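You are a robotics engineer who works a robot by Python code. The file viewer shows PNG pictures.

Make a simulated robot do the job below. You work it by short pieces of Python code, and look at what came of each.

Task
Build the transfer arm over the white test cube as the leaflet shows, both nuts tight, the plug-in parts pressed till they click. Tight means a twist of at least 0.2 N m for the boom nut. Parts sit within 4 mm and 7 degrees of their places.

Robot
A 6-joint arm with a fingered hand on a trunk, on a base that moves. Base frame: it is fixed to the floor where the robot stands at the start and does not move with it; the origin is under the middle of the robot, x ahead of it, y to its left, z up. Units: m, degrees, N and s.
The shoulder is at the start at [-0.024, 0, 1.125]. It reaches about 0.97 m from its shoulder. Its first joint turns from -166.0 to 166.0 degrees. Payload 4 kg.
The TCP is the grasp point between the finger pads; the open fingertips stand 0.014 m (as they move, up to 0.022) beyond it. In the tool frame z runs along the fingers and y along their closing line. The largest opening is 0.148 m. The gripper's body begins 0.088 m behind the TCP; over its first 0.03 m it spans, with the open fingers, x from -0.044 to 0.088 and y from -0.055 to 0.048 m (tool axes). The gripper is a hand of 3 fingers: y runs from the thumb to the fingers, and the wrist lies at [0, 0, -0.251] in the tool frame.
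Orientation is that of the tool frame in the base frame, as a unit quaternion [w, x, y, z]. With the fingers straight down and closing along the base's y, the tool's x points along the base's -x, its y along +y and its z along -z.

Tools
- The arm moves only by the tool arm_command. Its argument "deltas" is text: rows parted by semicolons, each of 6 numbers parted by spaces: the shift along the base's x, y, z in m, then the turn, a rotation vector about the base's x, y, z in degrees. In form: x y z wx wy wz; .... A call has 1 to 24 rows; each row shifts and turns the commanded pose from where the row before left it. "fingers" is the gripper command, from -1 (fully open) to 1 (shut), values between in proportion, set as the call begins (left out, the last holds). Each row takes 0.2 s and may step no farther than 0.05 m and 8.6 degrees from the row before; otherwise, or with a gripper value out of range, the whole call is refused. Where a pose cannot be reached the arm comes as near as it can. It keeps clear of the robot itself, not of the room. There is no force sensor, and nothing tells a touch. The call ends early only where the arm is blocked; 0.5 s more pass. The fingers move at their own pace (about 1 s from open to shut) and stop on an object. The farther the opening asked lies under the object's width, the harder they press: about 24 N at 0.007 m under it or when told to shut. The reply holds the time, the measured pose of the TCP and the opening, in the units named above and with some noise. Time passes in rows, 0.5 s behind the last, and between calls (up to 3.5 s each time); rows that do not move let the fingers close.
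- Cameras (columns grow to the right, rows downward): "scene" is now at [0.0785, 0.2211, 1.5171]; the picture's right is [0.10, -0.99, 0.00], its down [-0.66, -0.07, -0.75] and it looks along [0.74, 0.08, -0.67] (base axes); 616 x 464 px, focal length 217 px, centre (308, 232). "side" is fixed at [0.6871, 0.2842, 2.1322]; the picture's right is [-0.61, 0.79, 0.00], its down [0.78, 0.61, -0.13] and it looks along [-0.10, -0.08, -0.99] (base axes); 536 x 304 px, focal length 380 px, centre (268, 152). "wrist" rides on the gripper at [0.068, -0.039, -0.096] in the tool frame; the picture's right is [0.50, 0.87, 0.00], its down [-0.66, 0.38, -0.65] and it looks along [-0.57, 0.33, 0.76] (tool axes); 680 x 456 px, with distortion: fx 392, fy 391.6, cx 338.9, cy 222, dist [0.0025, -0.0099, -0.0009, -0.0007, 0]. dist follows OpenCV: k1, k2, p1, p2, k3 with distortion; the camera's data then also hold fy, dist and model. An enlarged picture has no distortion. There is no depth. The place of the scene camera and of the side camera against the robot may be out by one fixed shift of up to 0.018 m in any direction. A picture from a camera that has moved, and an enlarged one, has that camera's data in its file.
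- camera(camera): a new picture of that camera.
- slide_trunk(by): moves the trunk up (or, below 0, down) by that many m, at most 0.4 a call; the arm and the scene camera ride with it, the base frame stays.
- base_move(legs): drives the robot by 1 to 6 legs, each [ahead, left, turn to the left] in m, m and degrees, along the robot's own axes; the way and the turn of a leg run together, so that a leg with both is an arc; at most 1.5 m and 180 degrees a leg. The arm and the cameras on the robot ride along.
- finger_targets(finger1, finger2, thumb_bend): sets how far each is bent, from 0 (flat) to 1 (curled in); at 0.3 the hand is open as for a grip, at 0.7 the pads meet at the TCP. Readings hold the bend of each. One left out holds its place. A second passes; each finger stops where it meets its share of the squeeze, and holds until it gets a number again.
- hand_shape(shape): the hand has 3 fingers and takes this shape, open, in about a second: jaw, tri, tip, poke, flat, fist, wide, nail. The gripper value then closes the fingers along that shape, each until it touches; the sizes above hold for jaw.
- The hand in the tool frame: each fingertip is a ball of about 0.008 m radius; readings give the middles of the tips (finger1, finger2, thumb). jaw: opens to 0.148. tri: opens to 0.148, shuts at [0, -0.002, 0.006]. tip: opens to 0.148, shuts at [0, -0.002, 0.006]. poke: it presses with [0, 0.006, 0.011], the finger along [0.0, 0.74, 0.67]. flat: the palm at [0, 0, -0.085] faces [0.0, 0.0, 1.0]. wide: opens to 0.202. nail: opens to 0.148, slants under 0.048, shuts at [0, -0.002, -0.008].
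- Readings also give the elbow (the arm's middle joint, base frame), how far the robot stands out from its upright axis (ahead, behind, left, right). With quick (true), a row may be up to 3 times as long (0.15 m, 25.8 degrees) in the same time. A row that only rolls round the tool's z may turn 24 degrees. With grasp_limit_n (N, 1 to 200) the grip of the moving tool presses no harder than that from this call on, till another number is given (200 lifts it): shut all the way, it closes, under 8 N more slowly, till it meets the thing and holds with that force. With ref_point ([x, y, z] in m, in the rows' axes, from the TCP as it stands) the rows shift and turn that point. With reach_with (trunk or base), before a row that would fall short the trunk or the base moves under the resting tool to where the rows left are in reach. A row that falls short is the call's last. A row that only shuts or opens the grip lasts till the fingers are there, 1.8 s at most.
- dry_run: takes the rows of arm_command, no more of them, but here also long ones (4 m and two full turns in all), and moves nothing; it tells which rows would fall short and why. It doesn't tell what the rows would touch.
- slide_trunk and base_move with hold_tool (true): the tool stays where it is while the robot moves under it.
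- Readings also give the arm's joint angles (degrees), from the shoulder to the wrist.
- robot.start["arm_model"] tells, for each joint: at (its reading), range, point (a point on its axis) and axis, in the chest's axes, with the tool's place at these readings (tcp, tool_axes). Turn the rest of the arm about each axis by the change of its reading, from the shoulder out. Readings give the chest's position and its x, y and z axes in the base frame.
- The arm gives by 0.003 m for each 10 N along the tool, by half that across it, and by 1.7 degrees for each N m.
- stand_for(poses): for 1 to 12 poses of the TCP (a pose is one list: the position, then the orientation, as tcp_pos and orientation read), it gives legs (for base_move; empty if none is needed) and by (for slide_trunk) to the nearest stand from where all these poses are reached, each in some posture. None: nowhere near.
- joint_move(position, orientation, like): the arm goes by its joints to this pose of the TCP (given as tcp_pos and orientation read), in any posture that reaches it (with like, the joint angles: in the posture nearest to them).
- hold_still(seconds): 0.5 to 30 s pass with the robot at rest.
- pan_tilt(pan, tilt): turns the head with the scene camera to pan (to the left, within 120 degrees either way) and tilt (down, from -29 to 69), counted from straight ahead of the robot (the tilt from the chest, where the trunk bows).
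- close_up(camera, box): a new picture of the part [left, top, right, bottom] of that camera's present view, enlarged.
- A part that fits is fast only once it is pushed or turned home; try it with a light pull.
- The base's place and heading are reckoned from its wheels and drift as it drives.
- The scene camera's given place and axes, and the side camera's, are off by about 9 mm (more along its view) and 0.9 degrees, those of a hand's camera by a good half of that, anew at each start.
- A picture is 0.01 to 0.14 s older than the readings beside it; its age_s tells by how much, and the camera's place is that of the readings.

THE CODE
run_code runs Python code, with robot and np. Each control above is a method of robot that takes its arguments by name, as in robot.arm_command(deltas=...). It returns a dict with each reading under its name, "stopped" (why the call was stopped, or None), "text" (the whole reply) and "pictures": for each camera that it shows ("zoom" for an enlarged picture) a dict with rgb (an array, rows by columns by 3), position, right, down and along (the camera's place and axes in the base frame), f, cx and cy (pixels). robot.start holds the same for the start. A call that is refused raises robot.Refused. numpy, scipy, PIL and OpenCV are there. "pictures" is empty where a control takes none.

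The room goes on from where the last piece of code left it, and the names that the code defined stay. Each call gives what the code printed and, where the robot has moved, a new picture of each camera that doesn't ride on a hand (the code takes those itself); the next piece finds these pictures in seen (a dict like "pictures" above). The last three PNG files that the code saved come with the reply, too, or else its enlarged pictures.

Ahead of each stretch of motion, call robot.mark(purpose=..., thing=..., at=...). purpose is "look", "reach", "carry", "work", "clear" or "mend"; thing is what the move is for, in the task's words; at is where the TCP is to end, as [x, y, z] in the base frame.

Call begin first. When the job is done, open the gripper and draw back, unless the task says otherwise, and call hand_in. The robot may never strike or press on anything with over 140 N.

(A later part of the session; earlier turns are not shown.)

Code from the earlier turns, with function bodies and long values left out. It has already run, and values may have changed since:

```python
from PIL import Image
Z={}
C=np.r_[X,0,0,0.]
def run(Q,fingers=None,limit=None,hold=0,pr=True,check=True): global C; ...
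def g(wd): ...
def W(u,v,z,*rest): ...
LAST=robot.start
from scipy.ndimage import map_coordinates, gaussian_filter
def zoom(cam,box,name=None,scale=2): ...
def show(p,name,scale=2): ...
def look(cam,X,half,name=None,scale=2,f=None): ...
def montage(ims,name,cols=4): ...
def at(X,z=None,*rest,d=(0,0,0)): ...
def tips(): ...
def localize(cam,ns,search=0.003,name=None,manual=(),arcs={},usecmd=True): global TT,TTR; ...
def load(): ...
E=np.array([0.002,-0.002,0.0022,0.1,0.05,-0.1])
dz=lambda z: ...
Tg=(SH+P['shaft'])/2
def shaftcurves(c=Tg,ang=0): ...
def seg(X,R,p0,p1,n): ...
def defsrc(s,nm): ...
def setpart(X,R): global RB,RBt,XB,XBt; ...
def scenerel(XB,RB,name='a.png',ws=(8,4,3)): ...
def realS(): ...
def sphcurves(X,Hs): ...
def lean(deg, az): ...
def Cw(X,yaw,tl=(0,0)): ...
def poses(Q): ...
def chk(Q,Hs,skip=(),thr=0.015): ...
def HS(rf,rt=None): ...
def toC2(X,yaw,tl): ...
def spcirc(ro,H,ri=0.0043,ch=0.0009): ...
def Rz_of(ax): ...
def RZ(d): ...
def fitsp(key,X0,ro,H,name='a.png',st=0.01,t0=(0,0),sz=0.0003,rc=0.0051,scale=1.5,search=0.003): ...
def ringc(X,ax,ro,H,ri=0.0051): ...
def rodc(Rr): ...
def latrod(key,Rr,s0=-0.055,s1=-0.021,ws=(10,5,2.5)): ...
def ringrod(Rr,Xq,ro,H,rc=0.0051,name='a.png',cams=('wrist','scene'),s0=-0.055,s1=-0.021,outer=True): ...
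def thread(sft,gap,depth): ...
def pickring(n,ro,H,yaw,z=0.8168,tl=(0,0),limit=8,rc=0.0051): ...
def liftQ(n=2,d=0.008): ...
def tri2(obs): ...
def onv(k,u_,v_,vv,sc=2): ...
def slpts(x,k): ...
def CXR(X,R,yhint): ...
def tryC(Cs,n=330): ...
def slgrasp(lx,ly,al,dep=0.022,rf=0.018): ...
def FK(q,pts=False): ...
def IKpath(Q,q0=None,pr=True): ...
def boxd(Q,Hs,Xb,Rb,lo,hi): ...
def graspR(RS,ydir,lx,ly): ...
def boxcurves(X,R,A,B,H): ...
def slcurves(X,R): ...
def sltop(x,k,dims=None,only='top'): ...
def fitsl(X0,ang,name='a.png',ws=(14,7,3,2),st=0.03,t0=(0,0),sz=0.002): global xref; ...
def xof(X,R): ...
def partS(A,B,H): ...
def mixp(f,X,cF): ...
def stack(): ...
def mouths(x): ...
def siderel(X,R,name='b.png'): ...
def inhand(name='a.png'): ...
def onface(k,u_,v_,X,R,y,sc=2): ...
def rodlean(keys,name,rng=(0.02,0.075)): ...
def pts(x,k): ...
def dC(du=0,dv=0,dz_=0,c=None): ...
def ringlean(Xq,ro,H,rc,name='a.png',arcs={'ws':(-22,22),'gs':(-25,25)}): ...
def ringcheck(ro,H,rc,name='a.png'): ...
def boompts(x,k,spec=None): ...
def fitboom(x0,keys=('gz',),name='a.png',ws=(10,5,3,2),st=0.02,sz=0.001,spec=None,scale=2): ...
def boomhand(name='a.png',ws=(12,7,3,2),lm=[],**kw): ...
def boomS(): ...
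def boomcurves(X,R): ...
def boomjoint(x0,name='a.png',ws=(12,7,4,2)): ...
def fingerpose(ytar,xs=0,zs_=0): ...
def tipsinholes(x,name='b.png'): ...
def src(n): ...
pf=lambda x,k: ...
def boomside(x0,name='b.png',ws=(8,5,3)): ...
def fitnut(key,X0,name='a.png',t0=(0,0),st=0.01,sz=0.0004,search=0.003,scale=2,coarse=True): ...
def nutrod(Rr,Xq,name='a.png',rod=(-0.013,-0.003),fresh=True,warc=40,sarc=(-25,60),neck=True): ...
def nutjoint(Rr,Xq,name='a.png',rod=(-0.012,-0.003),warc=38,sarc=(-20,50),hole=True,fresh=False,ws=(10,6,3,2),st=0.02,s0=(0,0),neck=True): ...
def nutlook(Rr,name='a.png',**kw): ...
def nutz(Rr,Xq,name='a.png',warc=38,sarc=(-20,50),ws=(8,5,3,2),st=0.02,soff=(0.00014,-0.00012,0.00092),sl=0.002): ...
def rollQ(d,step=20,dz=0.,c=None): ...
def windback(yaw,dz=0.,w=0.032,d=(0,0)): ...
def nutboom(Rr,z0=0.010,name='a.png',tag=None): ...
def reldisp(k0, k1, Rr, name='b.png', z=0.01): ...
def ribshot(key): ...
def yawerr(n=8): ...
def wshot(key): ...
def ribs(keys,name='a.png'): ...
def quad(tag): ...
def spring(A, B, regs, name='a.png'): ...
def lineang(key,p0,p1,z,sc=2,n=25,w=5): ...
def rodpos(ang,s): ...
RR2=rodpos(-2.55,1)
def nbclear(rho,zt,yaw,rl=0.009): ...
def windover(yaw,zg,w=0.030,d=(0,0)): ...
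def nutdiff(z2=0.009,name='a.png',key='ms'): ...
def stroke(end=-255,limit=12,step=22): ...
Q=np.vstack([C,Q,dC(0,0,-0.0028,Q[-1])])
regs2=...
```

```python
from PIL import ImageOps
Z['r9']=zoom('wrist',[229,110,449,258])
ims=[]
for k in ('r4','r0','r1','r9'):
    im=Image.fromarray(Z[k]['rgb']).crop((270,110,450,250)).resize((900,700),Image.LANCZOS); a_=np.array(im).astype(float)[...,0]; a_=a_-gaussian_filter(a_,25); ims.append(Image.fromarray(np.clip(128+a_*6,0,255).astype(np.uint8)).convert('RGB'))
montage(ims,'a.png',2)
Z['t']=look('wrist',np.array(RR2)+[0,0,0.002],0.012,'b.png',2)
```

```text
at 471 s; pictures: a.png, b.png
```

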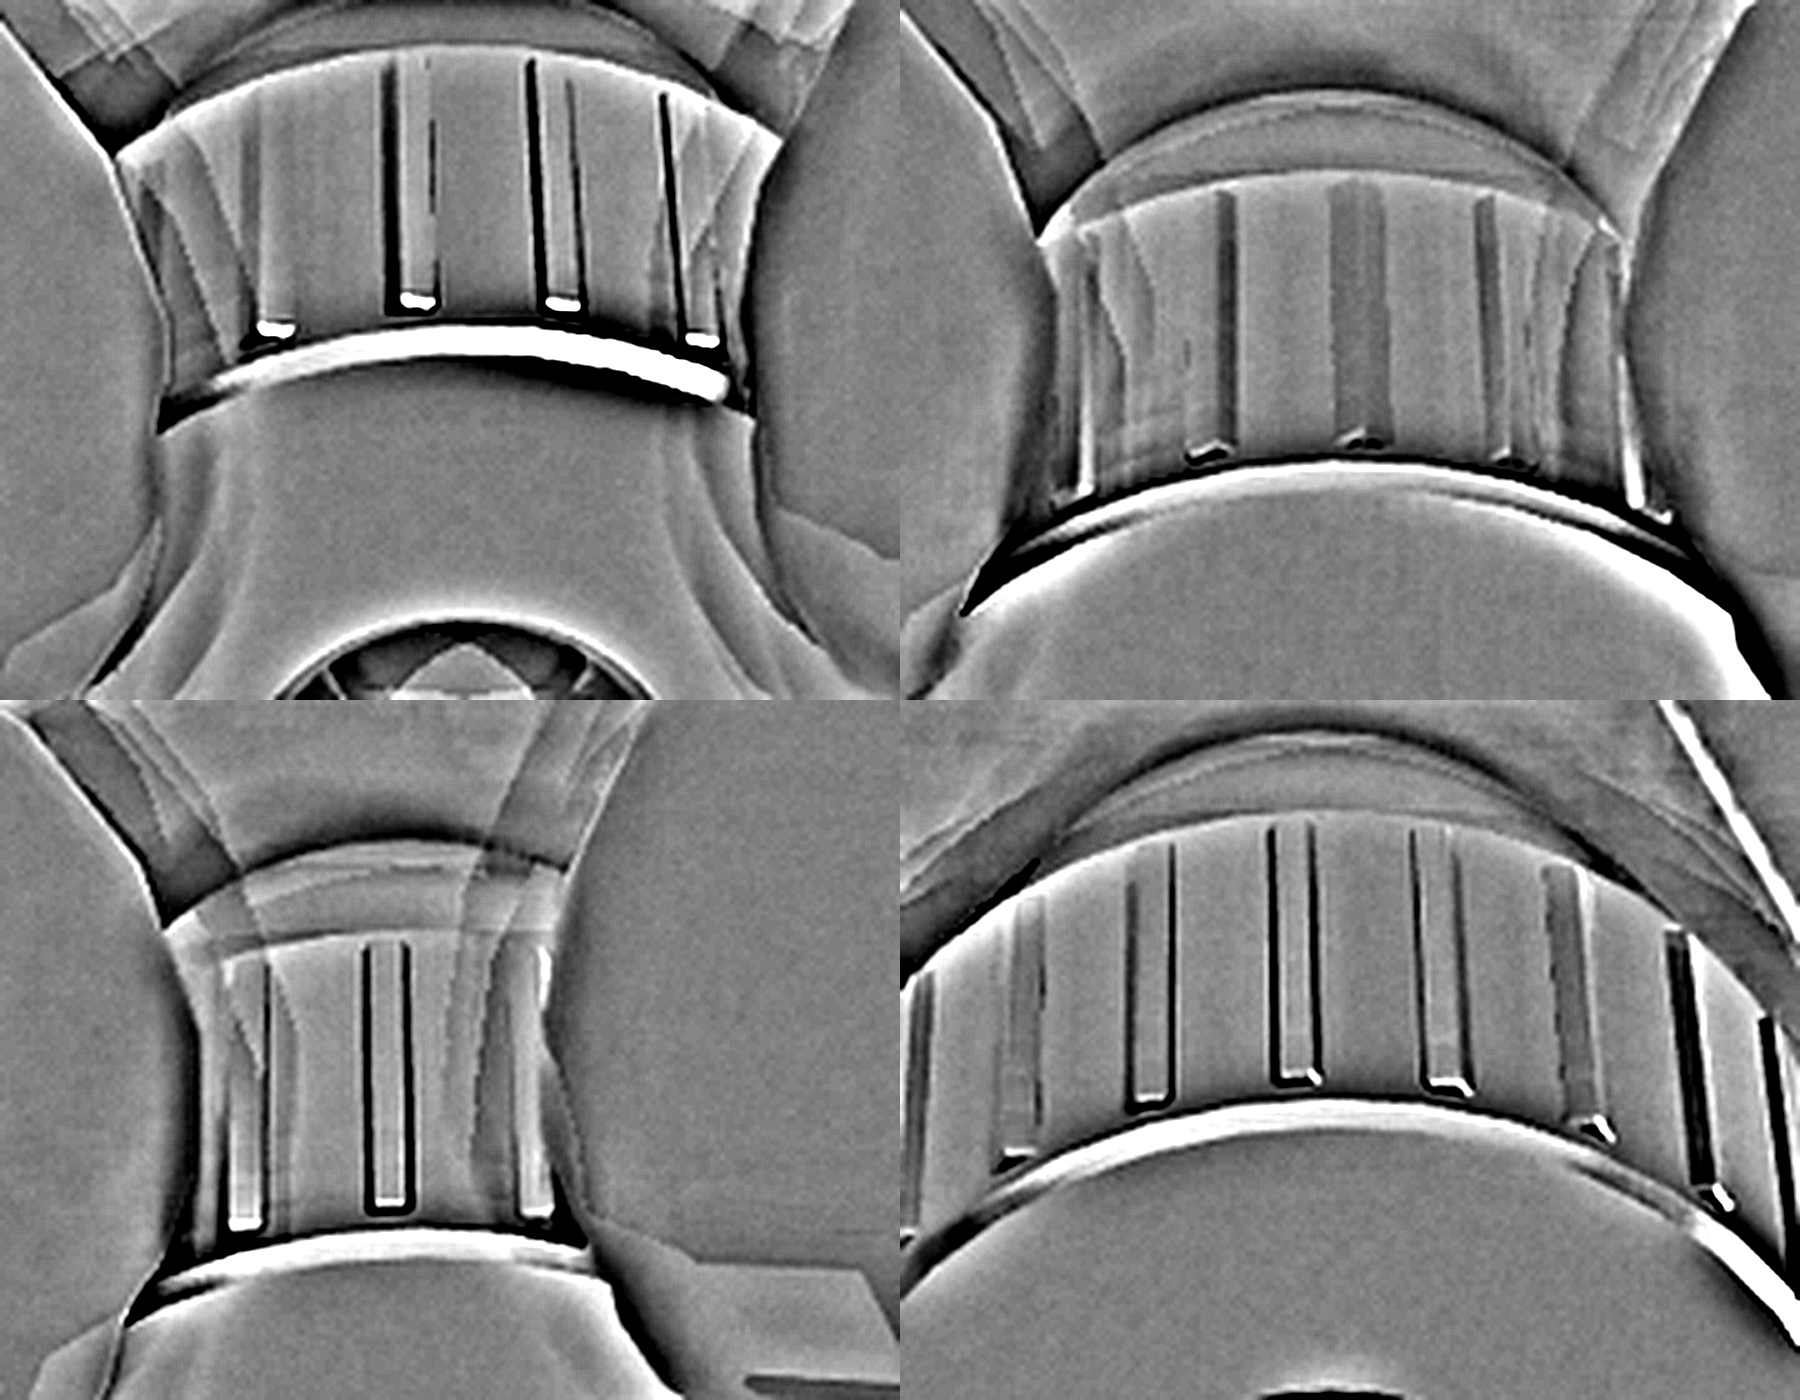

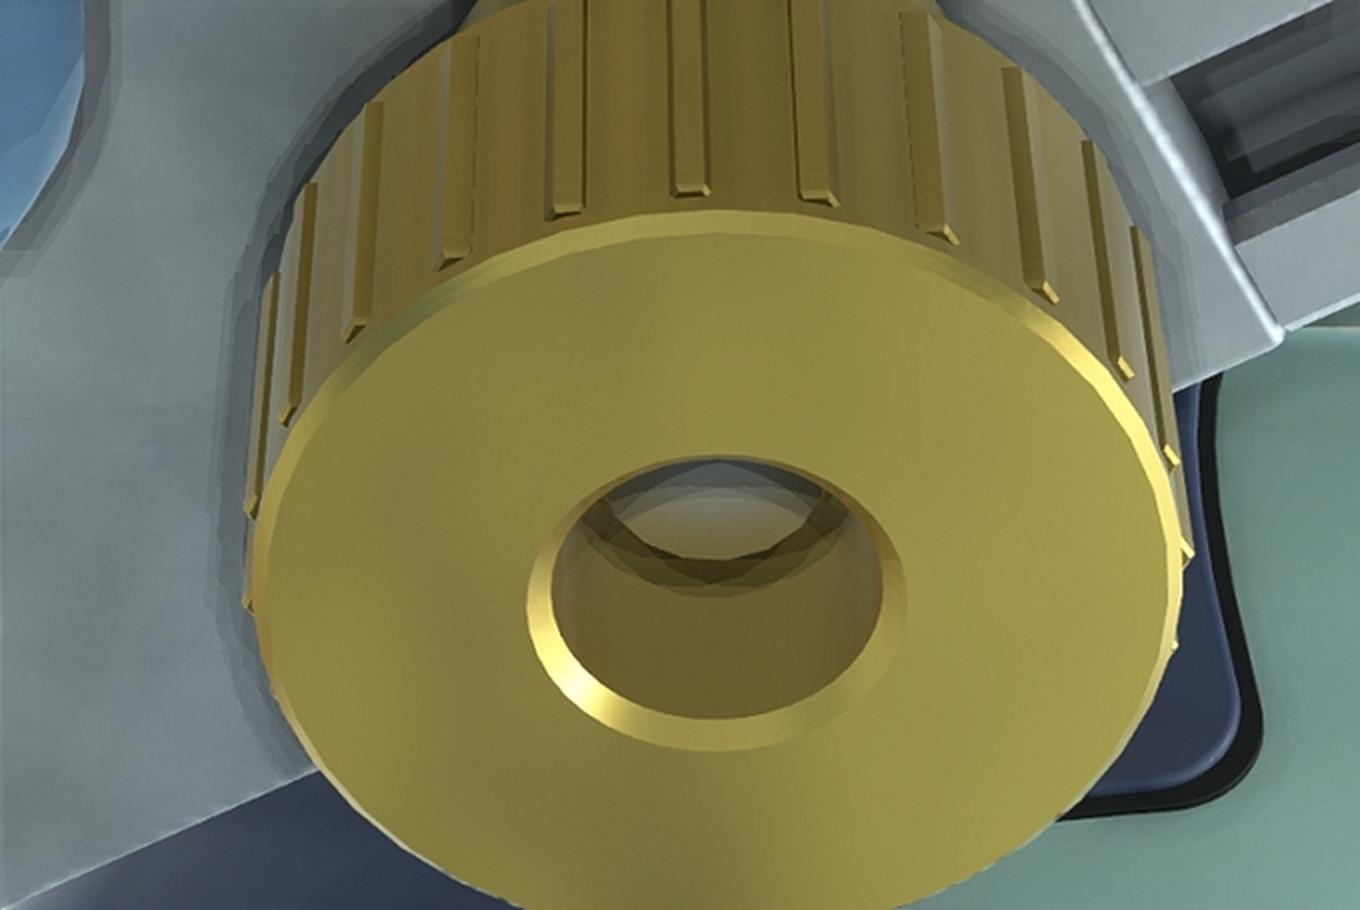

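```python
robot.mark(purpose='work',thing='second boom nut',at=list(map(float,C[:3]+E[:3])))
Q=rollQ(-192-C[3],15); Q=np.vstack([Q,dC(0,0,0.0008,Q[-1])]); run(Q); tips()
localize('wrist',[]); Xn=np.array(rodpos(-2.5,1))+[0,0,0.0058]
Z['ws']=look('wrist',Xn-[0,0,0.008],0.026); Z['gs']=look('scene',Xn-[0,0,0.012],0.03); x=nutz(rodpos(-2.5,1),Xn,sl=0.0004,soff=(0.00005,0.00002,0.00112)); wshot('r0o')
```

```text
t=472.3 tcp [0.3007 0.2303 1.0333] err mm [ 1.29 -3.44  0.93] yaw -191.87 (-192.00) tilt [-0.2   0.03] w 0.0398 stop None
tips r [27.5 27.6 28.4] z [6.1 6.1 6.7] centre [-0.07 -0.55] R-8 19.85 bend [0.59, 0.59, 0.6]
 resid [-0. -0.  0.  0.  0.  0.]
 true tcp uvz [-0.1078  0.3613  1.0328] yaw 168.42 tilt [-0.2   0.03] true-cmd [ 1.37 -3.07  0.4 ]
 snap n [70, 70] median px 0.12
top [-0.06  0.12  5.48] lean [-0.09  0.52] woff [ 0.66 -0.31  1.25] sd [0.32 0.36 0.54] [0.47 0.38] in hand [ 0.25  0.46 -0.42]
at 472 s; pictures: scene, side, a.png
```

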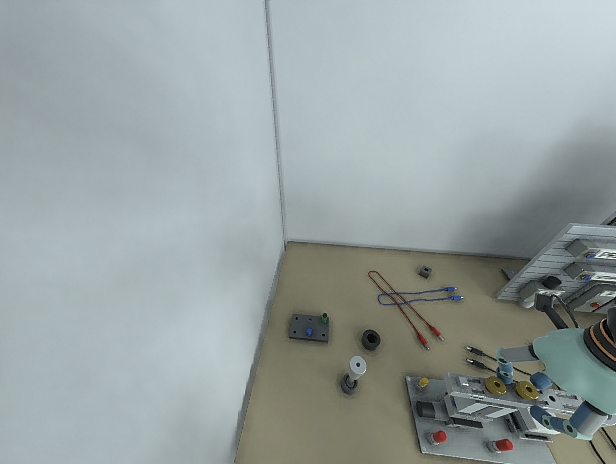

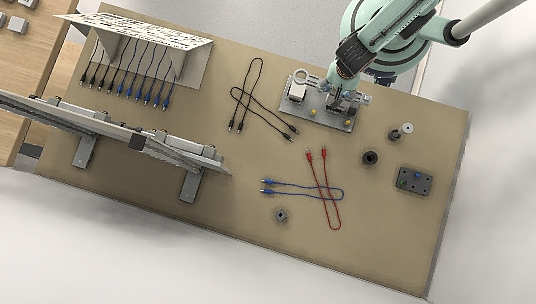

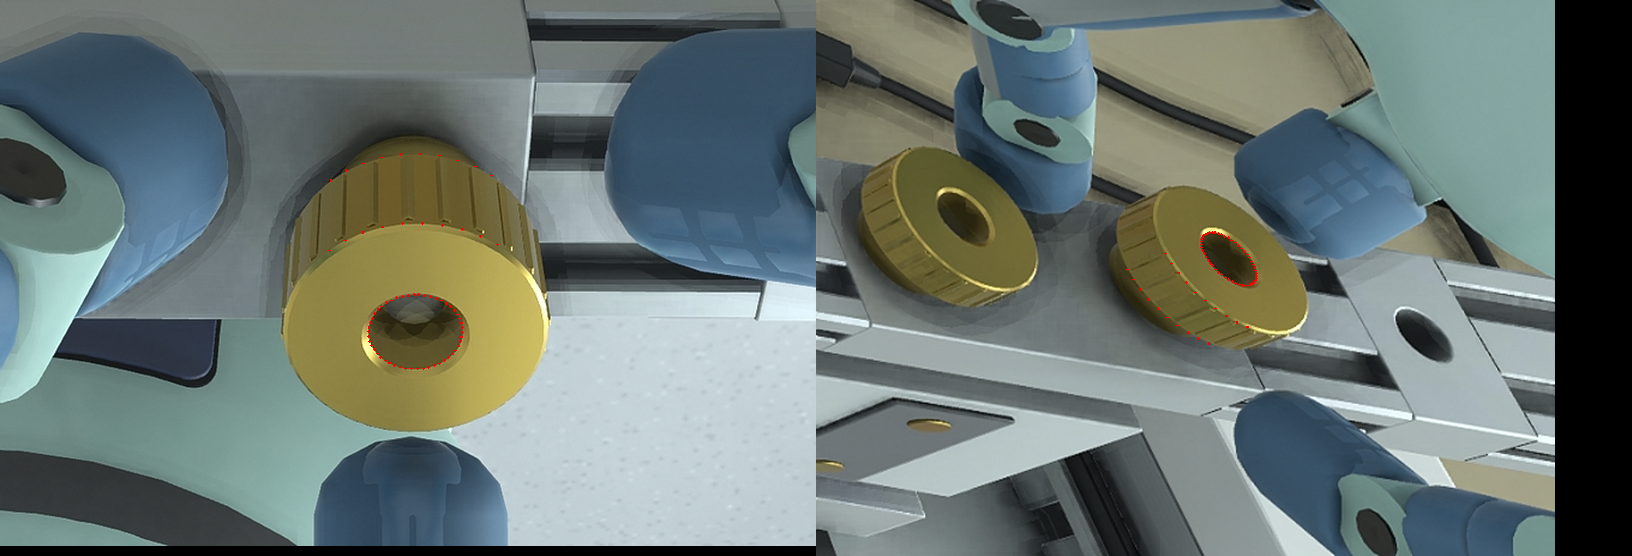

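```python
def lat():
    T=np.array(LAST['fingertips']); print('finger side bend mm',np.round([T[0,:2]@[-0.5,0.866]*1e3,T[1,:2]@[-0.5,-0.866]*1e3],1),'j6',LAST['joint angles'][-1],'j1',LAST['joint angles'][0])
c1=dC(0,0,0.001); run(np.array([C,c1,c1,c1]),fingers=1,limit=200); tips(); lat(); wshot('r0')
xb=boomside(np.r_[at(Tg,1.011),np.radians(-3.0),0,0],name=None)
run(rollQ(-14,7)); tips(); lat(); wshot('r1'); xb=boomside(np.r_[at(Tg,1.011),np.radians(-3.2),0,0],name=None)
ribs(['r0','r1']); montage([Image.fromarray(Z[k]['rgb']) for k in ('r0','r1')],'b.png',2)
```

```text
t=474.2 tcp [0.3015 0.23   1.0338] err mm [ 2.04 -3.76  0.45] yaw -192.24 (-192.00) tilt [-0.08  0.09] w 0.02 stop None
tips r [15.9 18.2 15.7] z [5.3 4.2 5.3] centre [-1.33  0.85] R-8 8.61 bend [0.66, 0.65, 0.65]
finger side bend mm [1.1 0.1] j6 89.1 j1 30.4
 snap n [174] median px 0.71
centre [ 0.71 -0.08  0.04] ang -1.95 ring [0.0062 0.3577 1.0111]
t=475.7 tcp [0.2998 0.2308 1.0336] err mm [ 0.38 -2.98  0.25] yaw -205.85 (-206.00) tilt [0.04 0.11] w 0.02 stop None
tips r [16.5 16.1 15.7] z [5.4 5.1 5.3] centre [0.29 0.41] R-8 8.11 bend [0.66, 0.66, 0.65]
finger side bend mm [-2.5 -2.6] j6 102.7 j1 30.4
 snap n [178] median px 0.75
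centre [0.61 0.66 0.04] ang -2.71 ring [0.006  0.3566 1.0111]
at 476 s; pictures: scene, side, a.png, b.png
```

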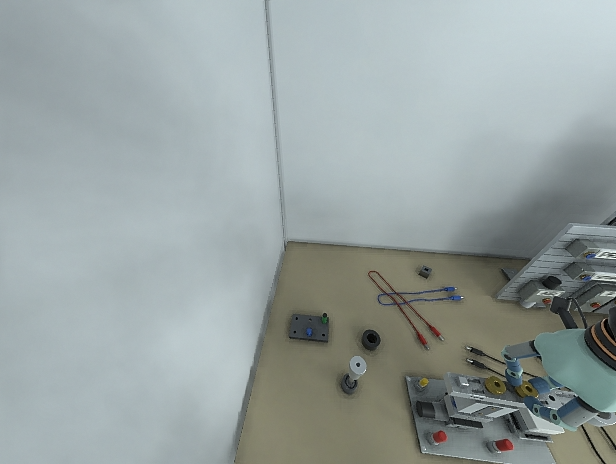

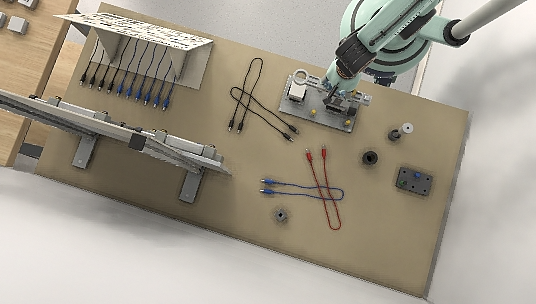

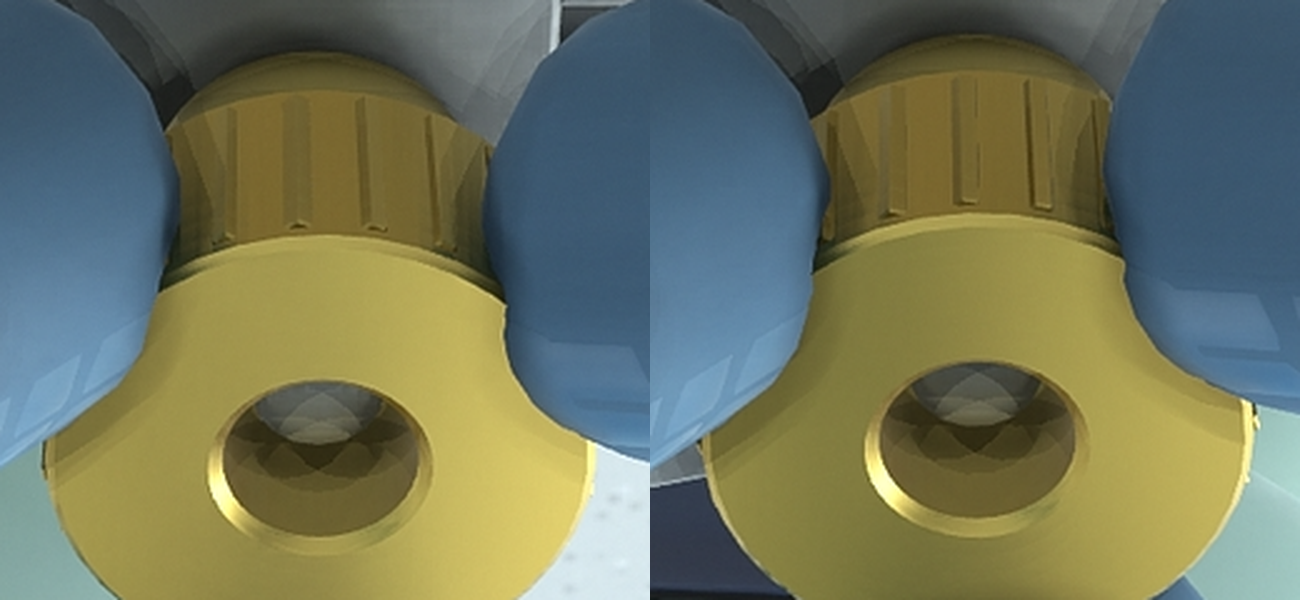

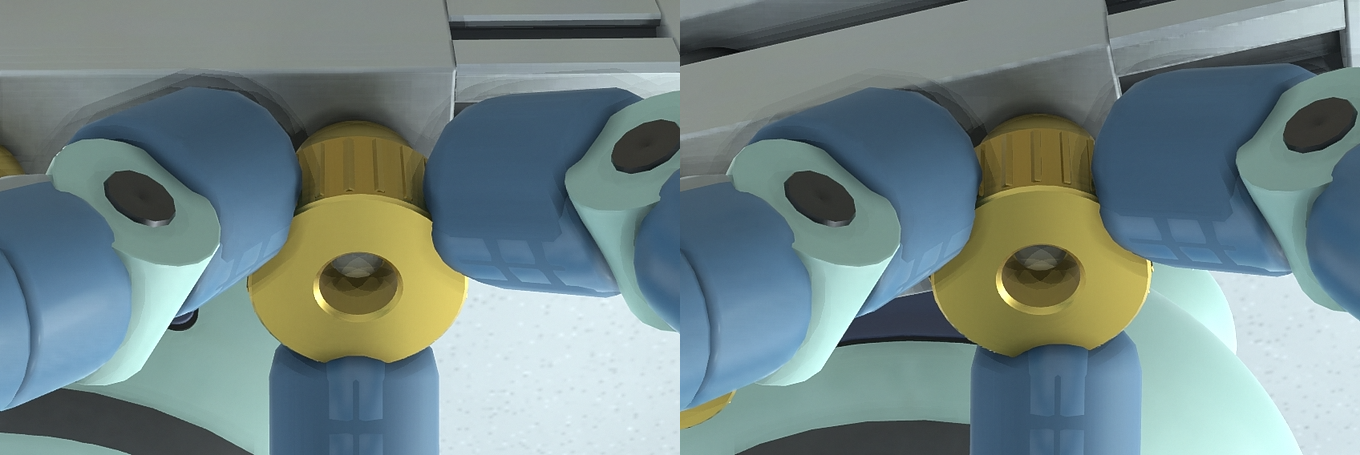

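```python
run(rollQ(-14,4.7)); tips(); lat(); wshot('r2'); xb=boomside(np.r_[at(Tg,1.011),np.radians(-3.2),0,0],name=None)
ribs(['r1','r2']); montage([Image.fromarray(Z[k]['rgb']) for k in ('r1','r2')],'b.png',2); quad('LE')
```

```text
t=476.7 tcp [0.3007 0.2312 1.034 ] err mm [ 1.23 -2.57  0.56] yaw -219.72 (-220.00) tilt [-0.08 -0.02] w 0.02 stop None
tips r [17.  16.1 15.7] z [5.3 5.1 5.3] centre [0.57 0.54] R-8 8.25 bend [0.66, 0.66, 0.65]
finger side bend mm [-2.5 -2.6] j6 116.9 j1 30.2
 snap n [179] median px 0.70
centre [0.46 0.38 0.05] ang -3.58 ring [0.0057 0.3543 1.0112]
yaw err 0.282 sd 0.000; z err 0.56 sd 0.00
at 477 s; pictures: scene, side, a.png, b.png
```

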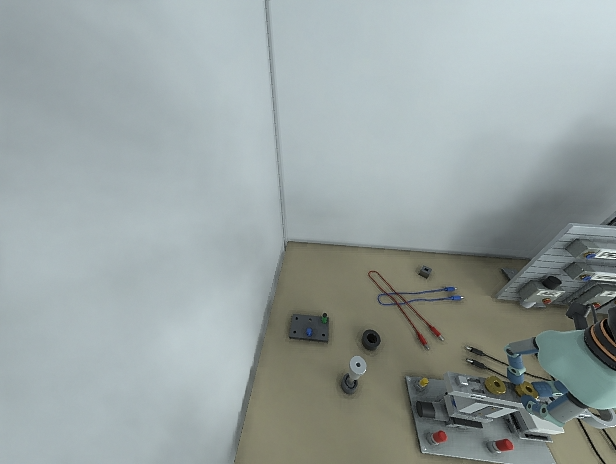

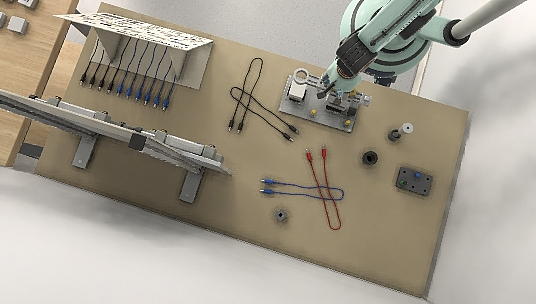

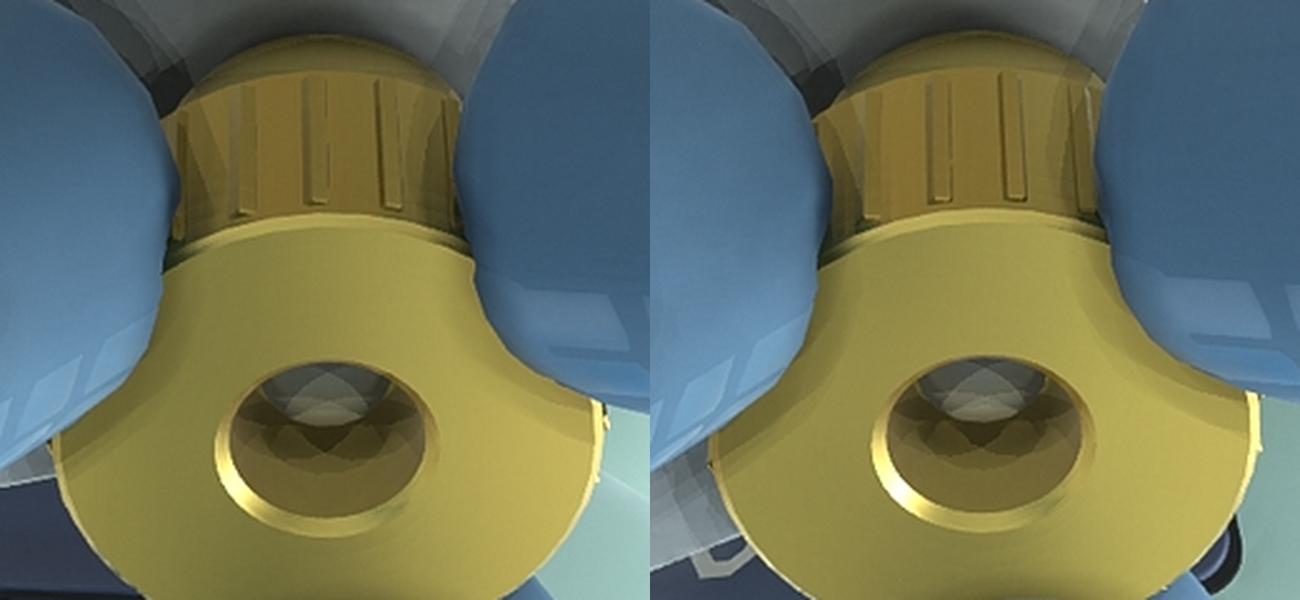

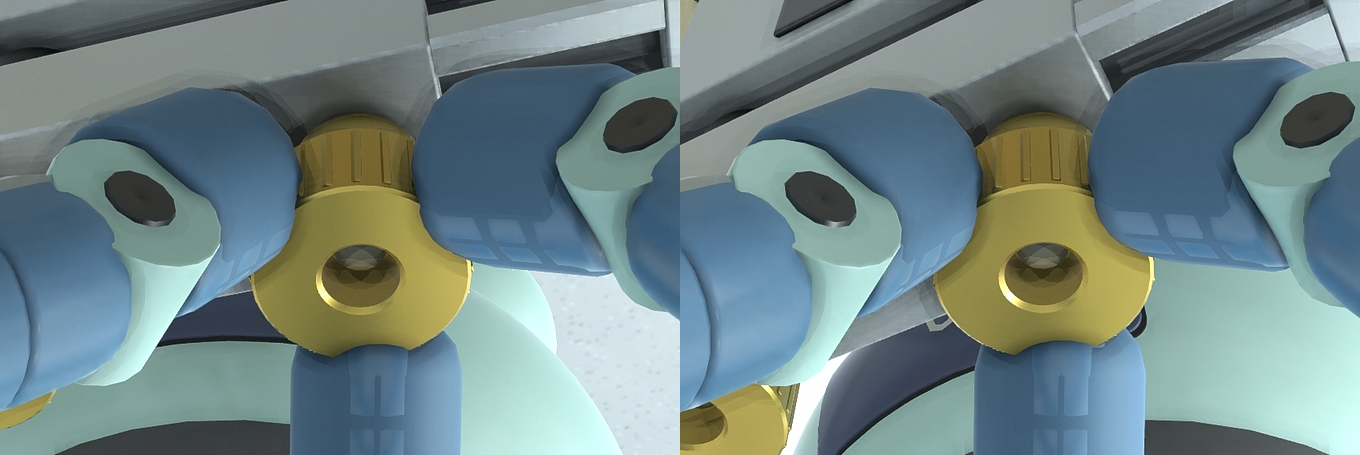

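```python
run(rollQ(-18,4.5)); tips(); lat(); wshot('r3'); xb=boomside(np.r_[at(Tg,1.011),np.radians(-3.4),0,0],name=None)
ribs(['r2','r3']); montage([Image.fromarray(Z[k]['rgb']) for k in ('r2','r3')],'b.png',2); quad('LA'); montage([Image.fromarray(Z['LA%d'%i]['rgb']) for i in range(4)],'c.png',2)
```

```text
t=478.0 tcp [0.2999 0.2318 1.0333] err mm [ 0.43 -1.9  -0.14] yaw -237.49 (-238.00) tilt [0.15 0.13] w 0.0195 stop None
tips r [16.5 16.7 15.7] z [5.1 5.4 5.3] centre [-0.06  0.62] R-8 8.32 bend [0.66, 0.66, 0.65]
finger side bend mm [-2.1 -0.9] j6 134.6 j1 30.3
 snap n [176] median px 0.67
centre [0.61 0.44 0.02] ang -3.63 ring [0.0059 0.3542 1.0111]
yaw err 0.506 sd 0.000; z err -0.14 sd 0.00
at 478 s; pictures: scene, side, a.png, b.png, c.png
```

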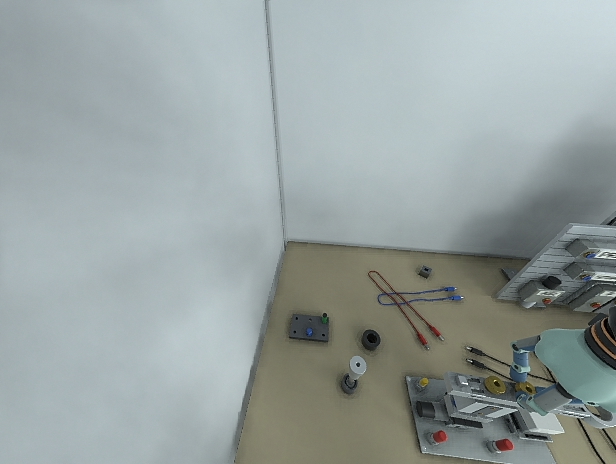

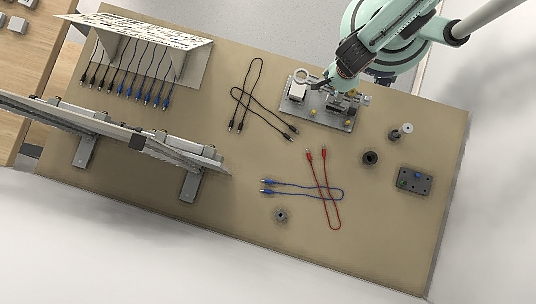

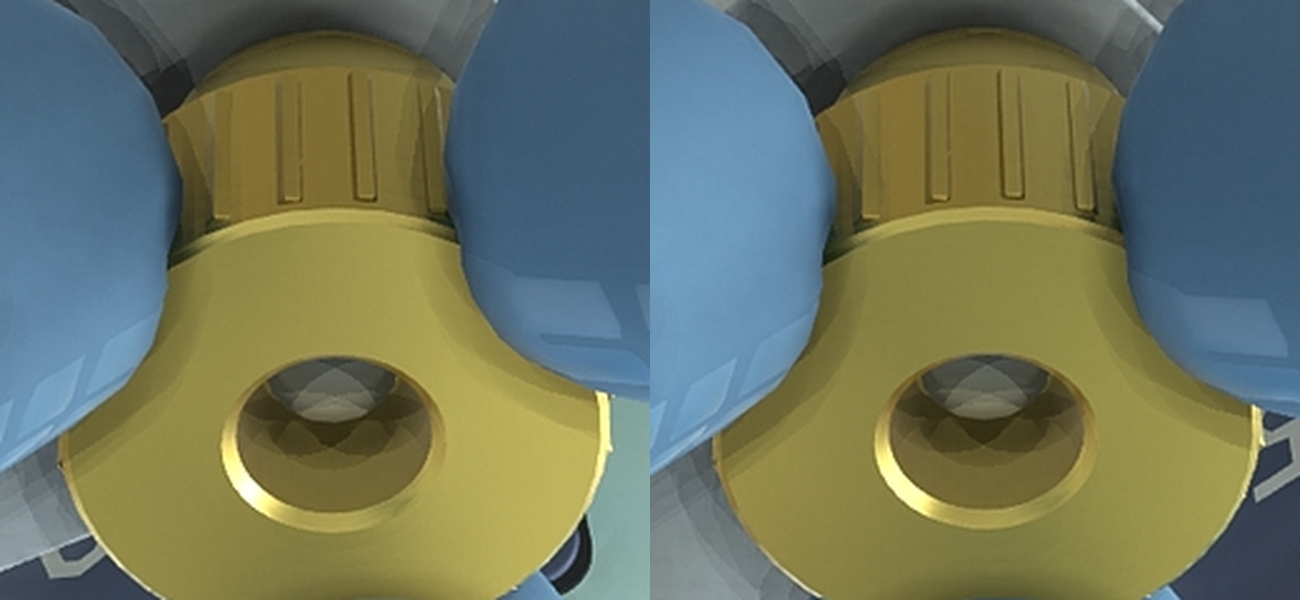

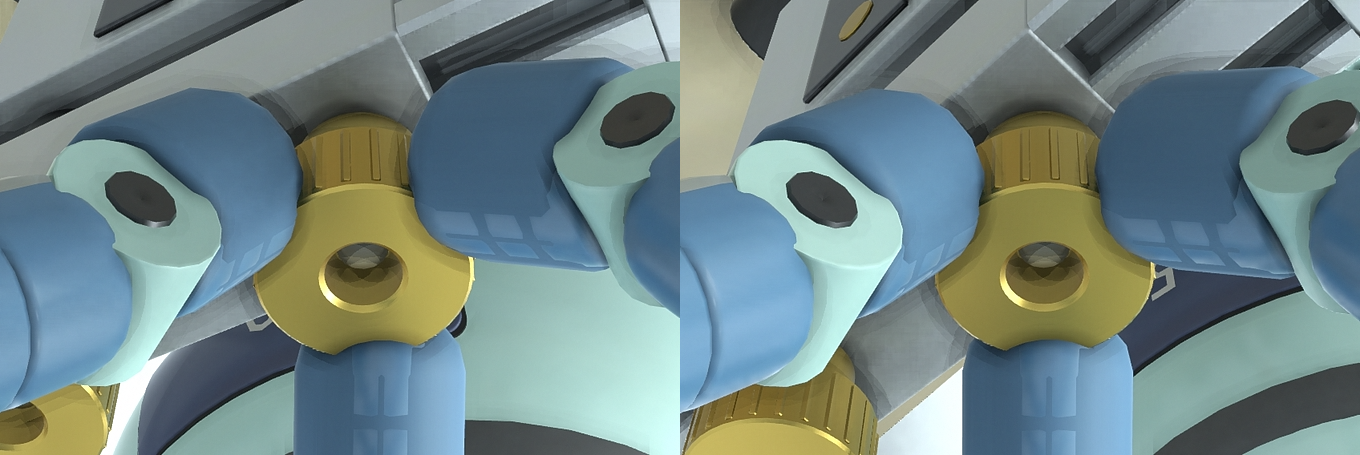

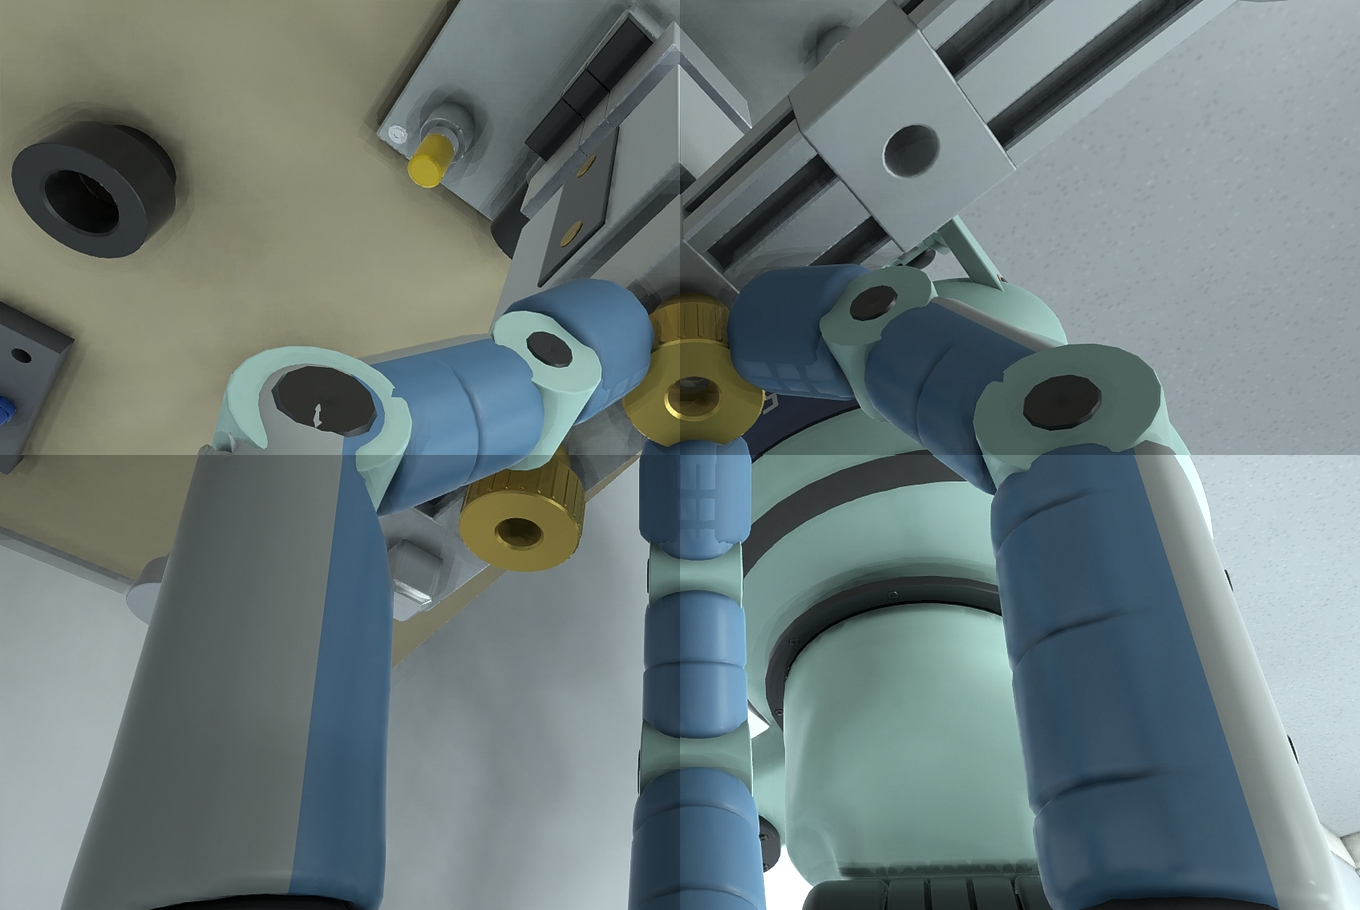

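```python
run(rollQ(-18,4.5)); tips(); lat(); wshot('r4'); xb=boomside(np.r_[at(Tg,1.011),np.radians(-3.6),0,0],name=None)
ribs(['r3','r4']); montage([Image.fromarray(Z[k]['rgb']) for k in ('r3','r4')],'b.png',2); quad('LA'); montage([Image.fromarray(Z['LA%d'%i]['rgb']) for i in range(4)],'c.png',2)
```

```text
t=479.2 tcp [0.304  0.2321 1.0363] err mm [ 4.53 -1.66  2.88] yaw -255.90 (-256.00) tilt [0.16 0.02] w 0.0158 stop None
tips r [11.2 11.9 10.9] z [-7.8 -1.3  3.4] centre [-1.52 -0.7 ] R-8 2.31 bend [0.79, 0.74, 0.66]
finger side bend mm [ 9.7 11.3] j6 152.7 j1 30.5
 snap n [128] median px 1.24
centre [ 0.37 -0.74 -0.01] ang -3.85 ring [0.0056 0.3525 1.011 ]
yaw err -0.088 sd 0.000; z err 3.34 sd 0.00
at 479 s; pictures: scene, side, a.png, b.png, c.png
```

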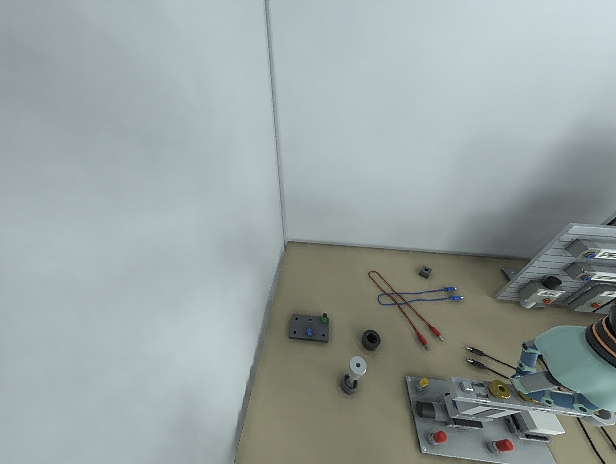

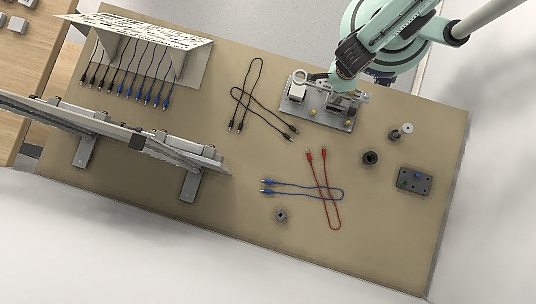

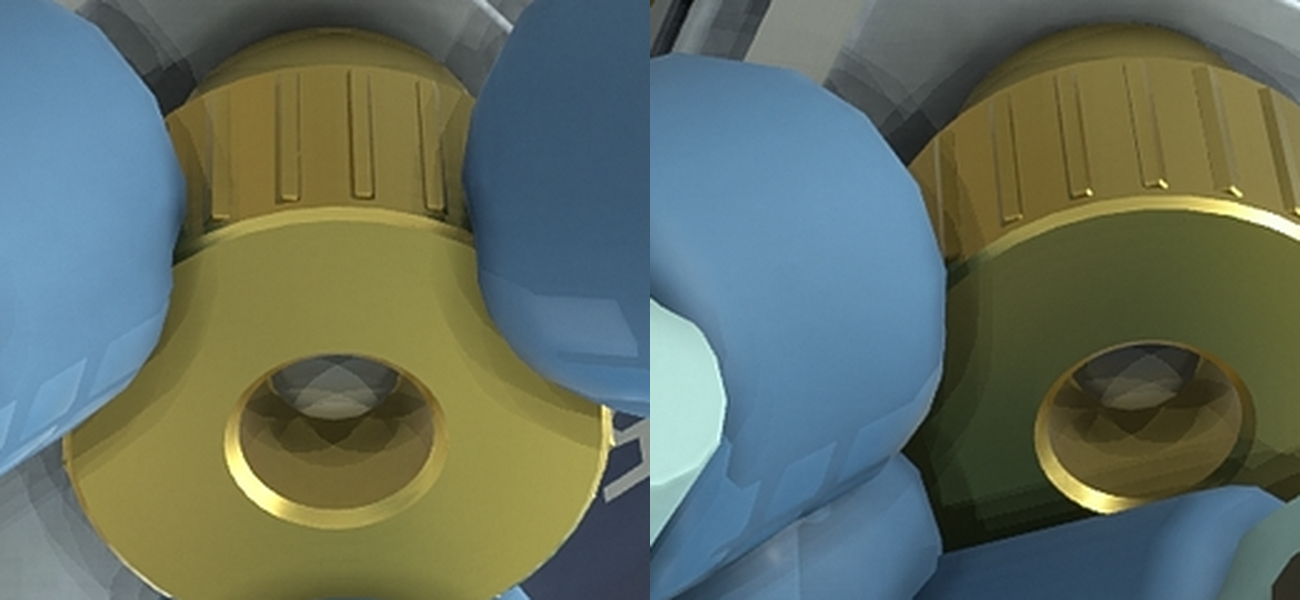

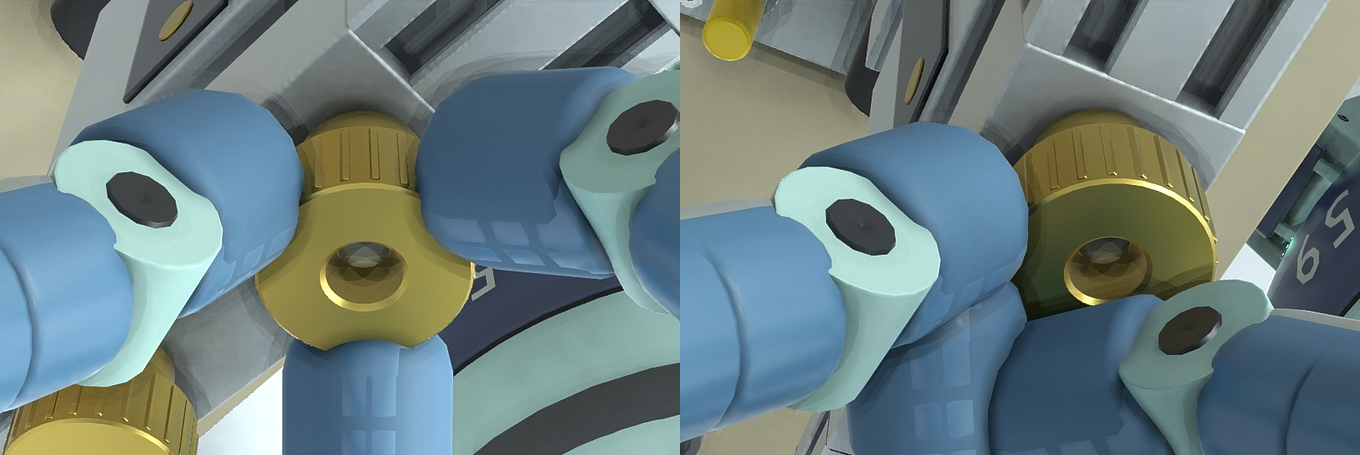

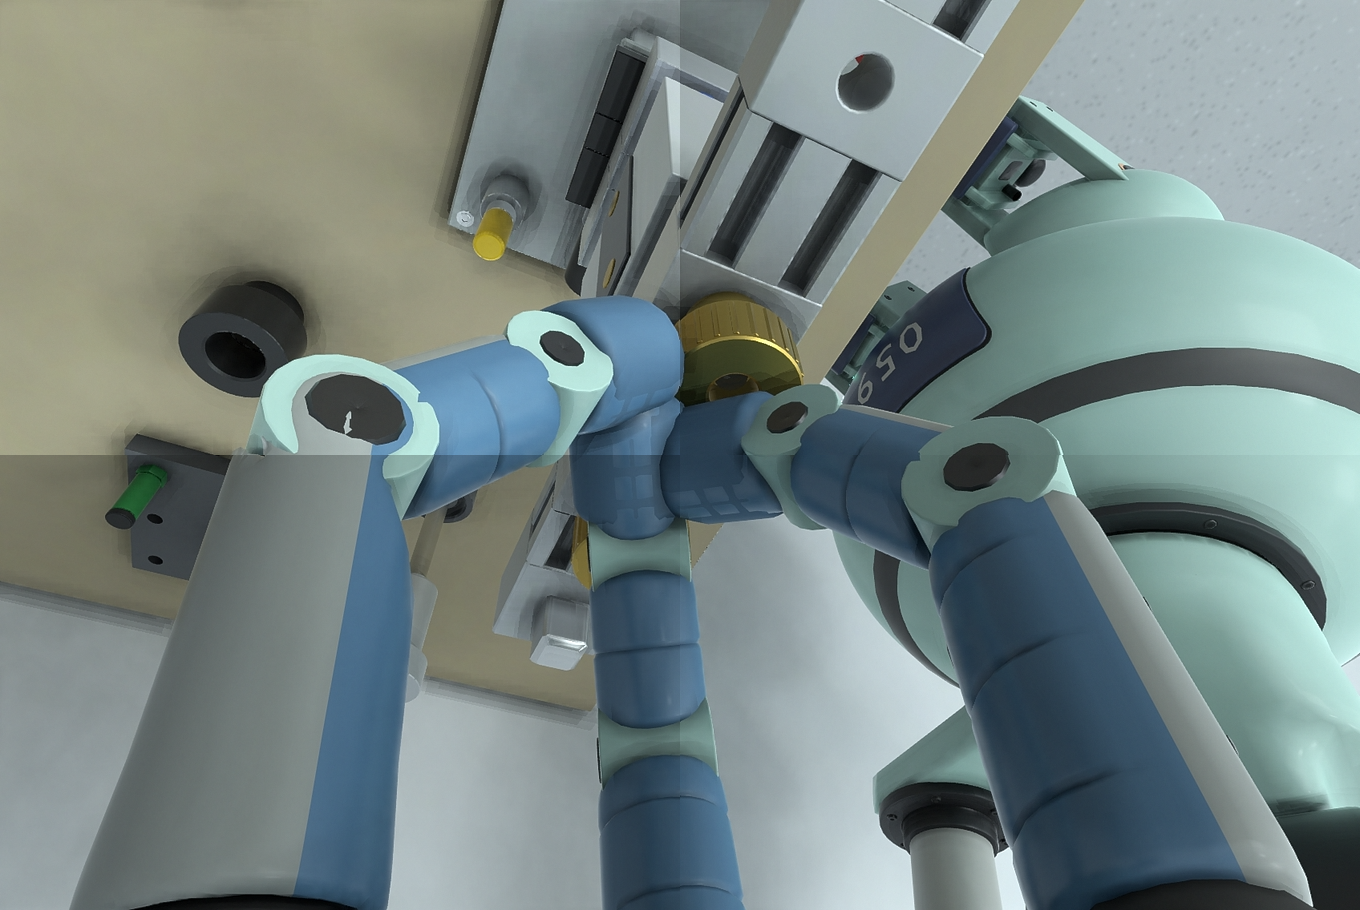

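```python
print(LAST['fingertips'],LAST['bend'])
Z['gs']=look('scene',W(-0.115,0.3625,0.96),0.07,'a.png',2); Z['gd2']=look('side',W(-0.1,0.3625,0.96),0.08,'b.png',2)
Z['gd']=look('side',W(-0.095,0.3625,1.0),0.075)
```

```text
[[-0.0096, 0.0057, -0.0078], [-0.0089, -0.0079, -0.0013], [0.0, -0.0109, 0.0034]] [0.79, 0.74, 0.66]
at 479 s; pictures: a.png, b.png
```

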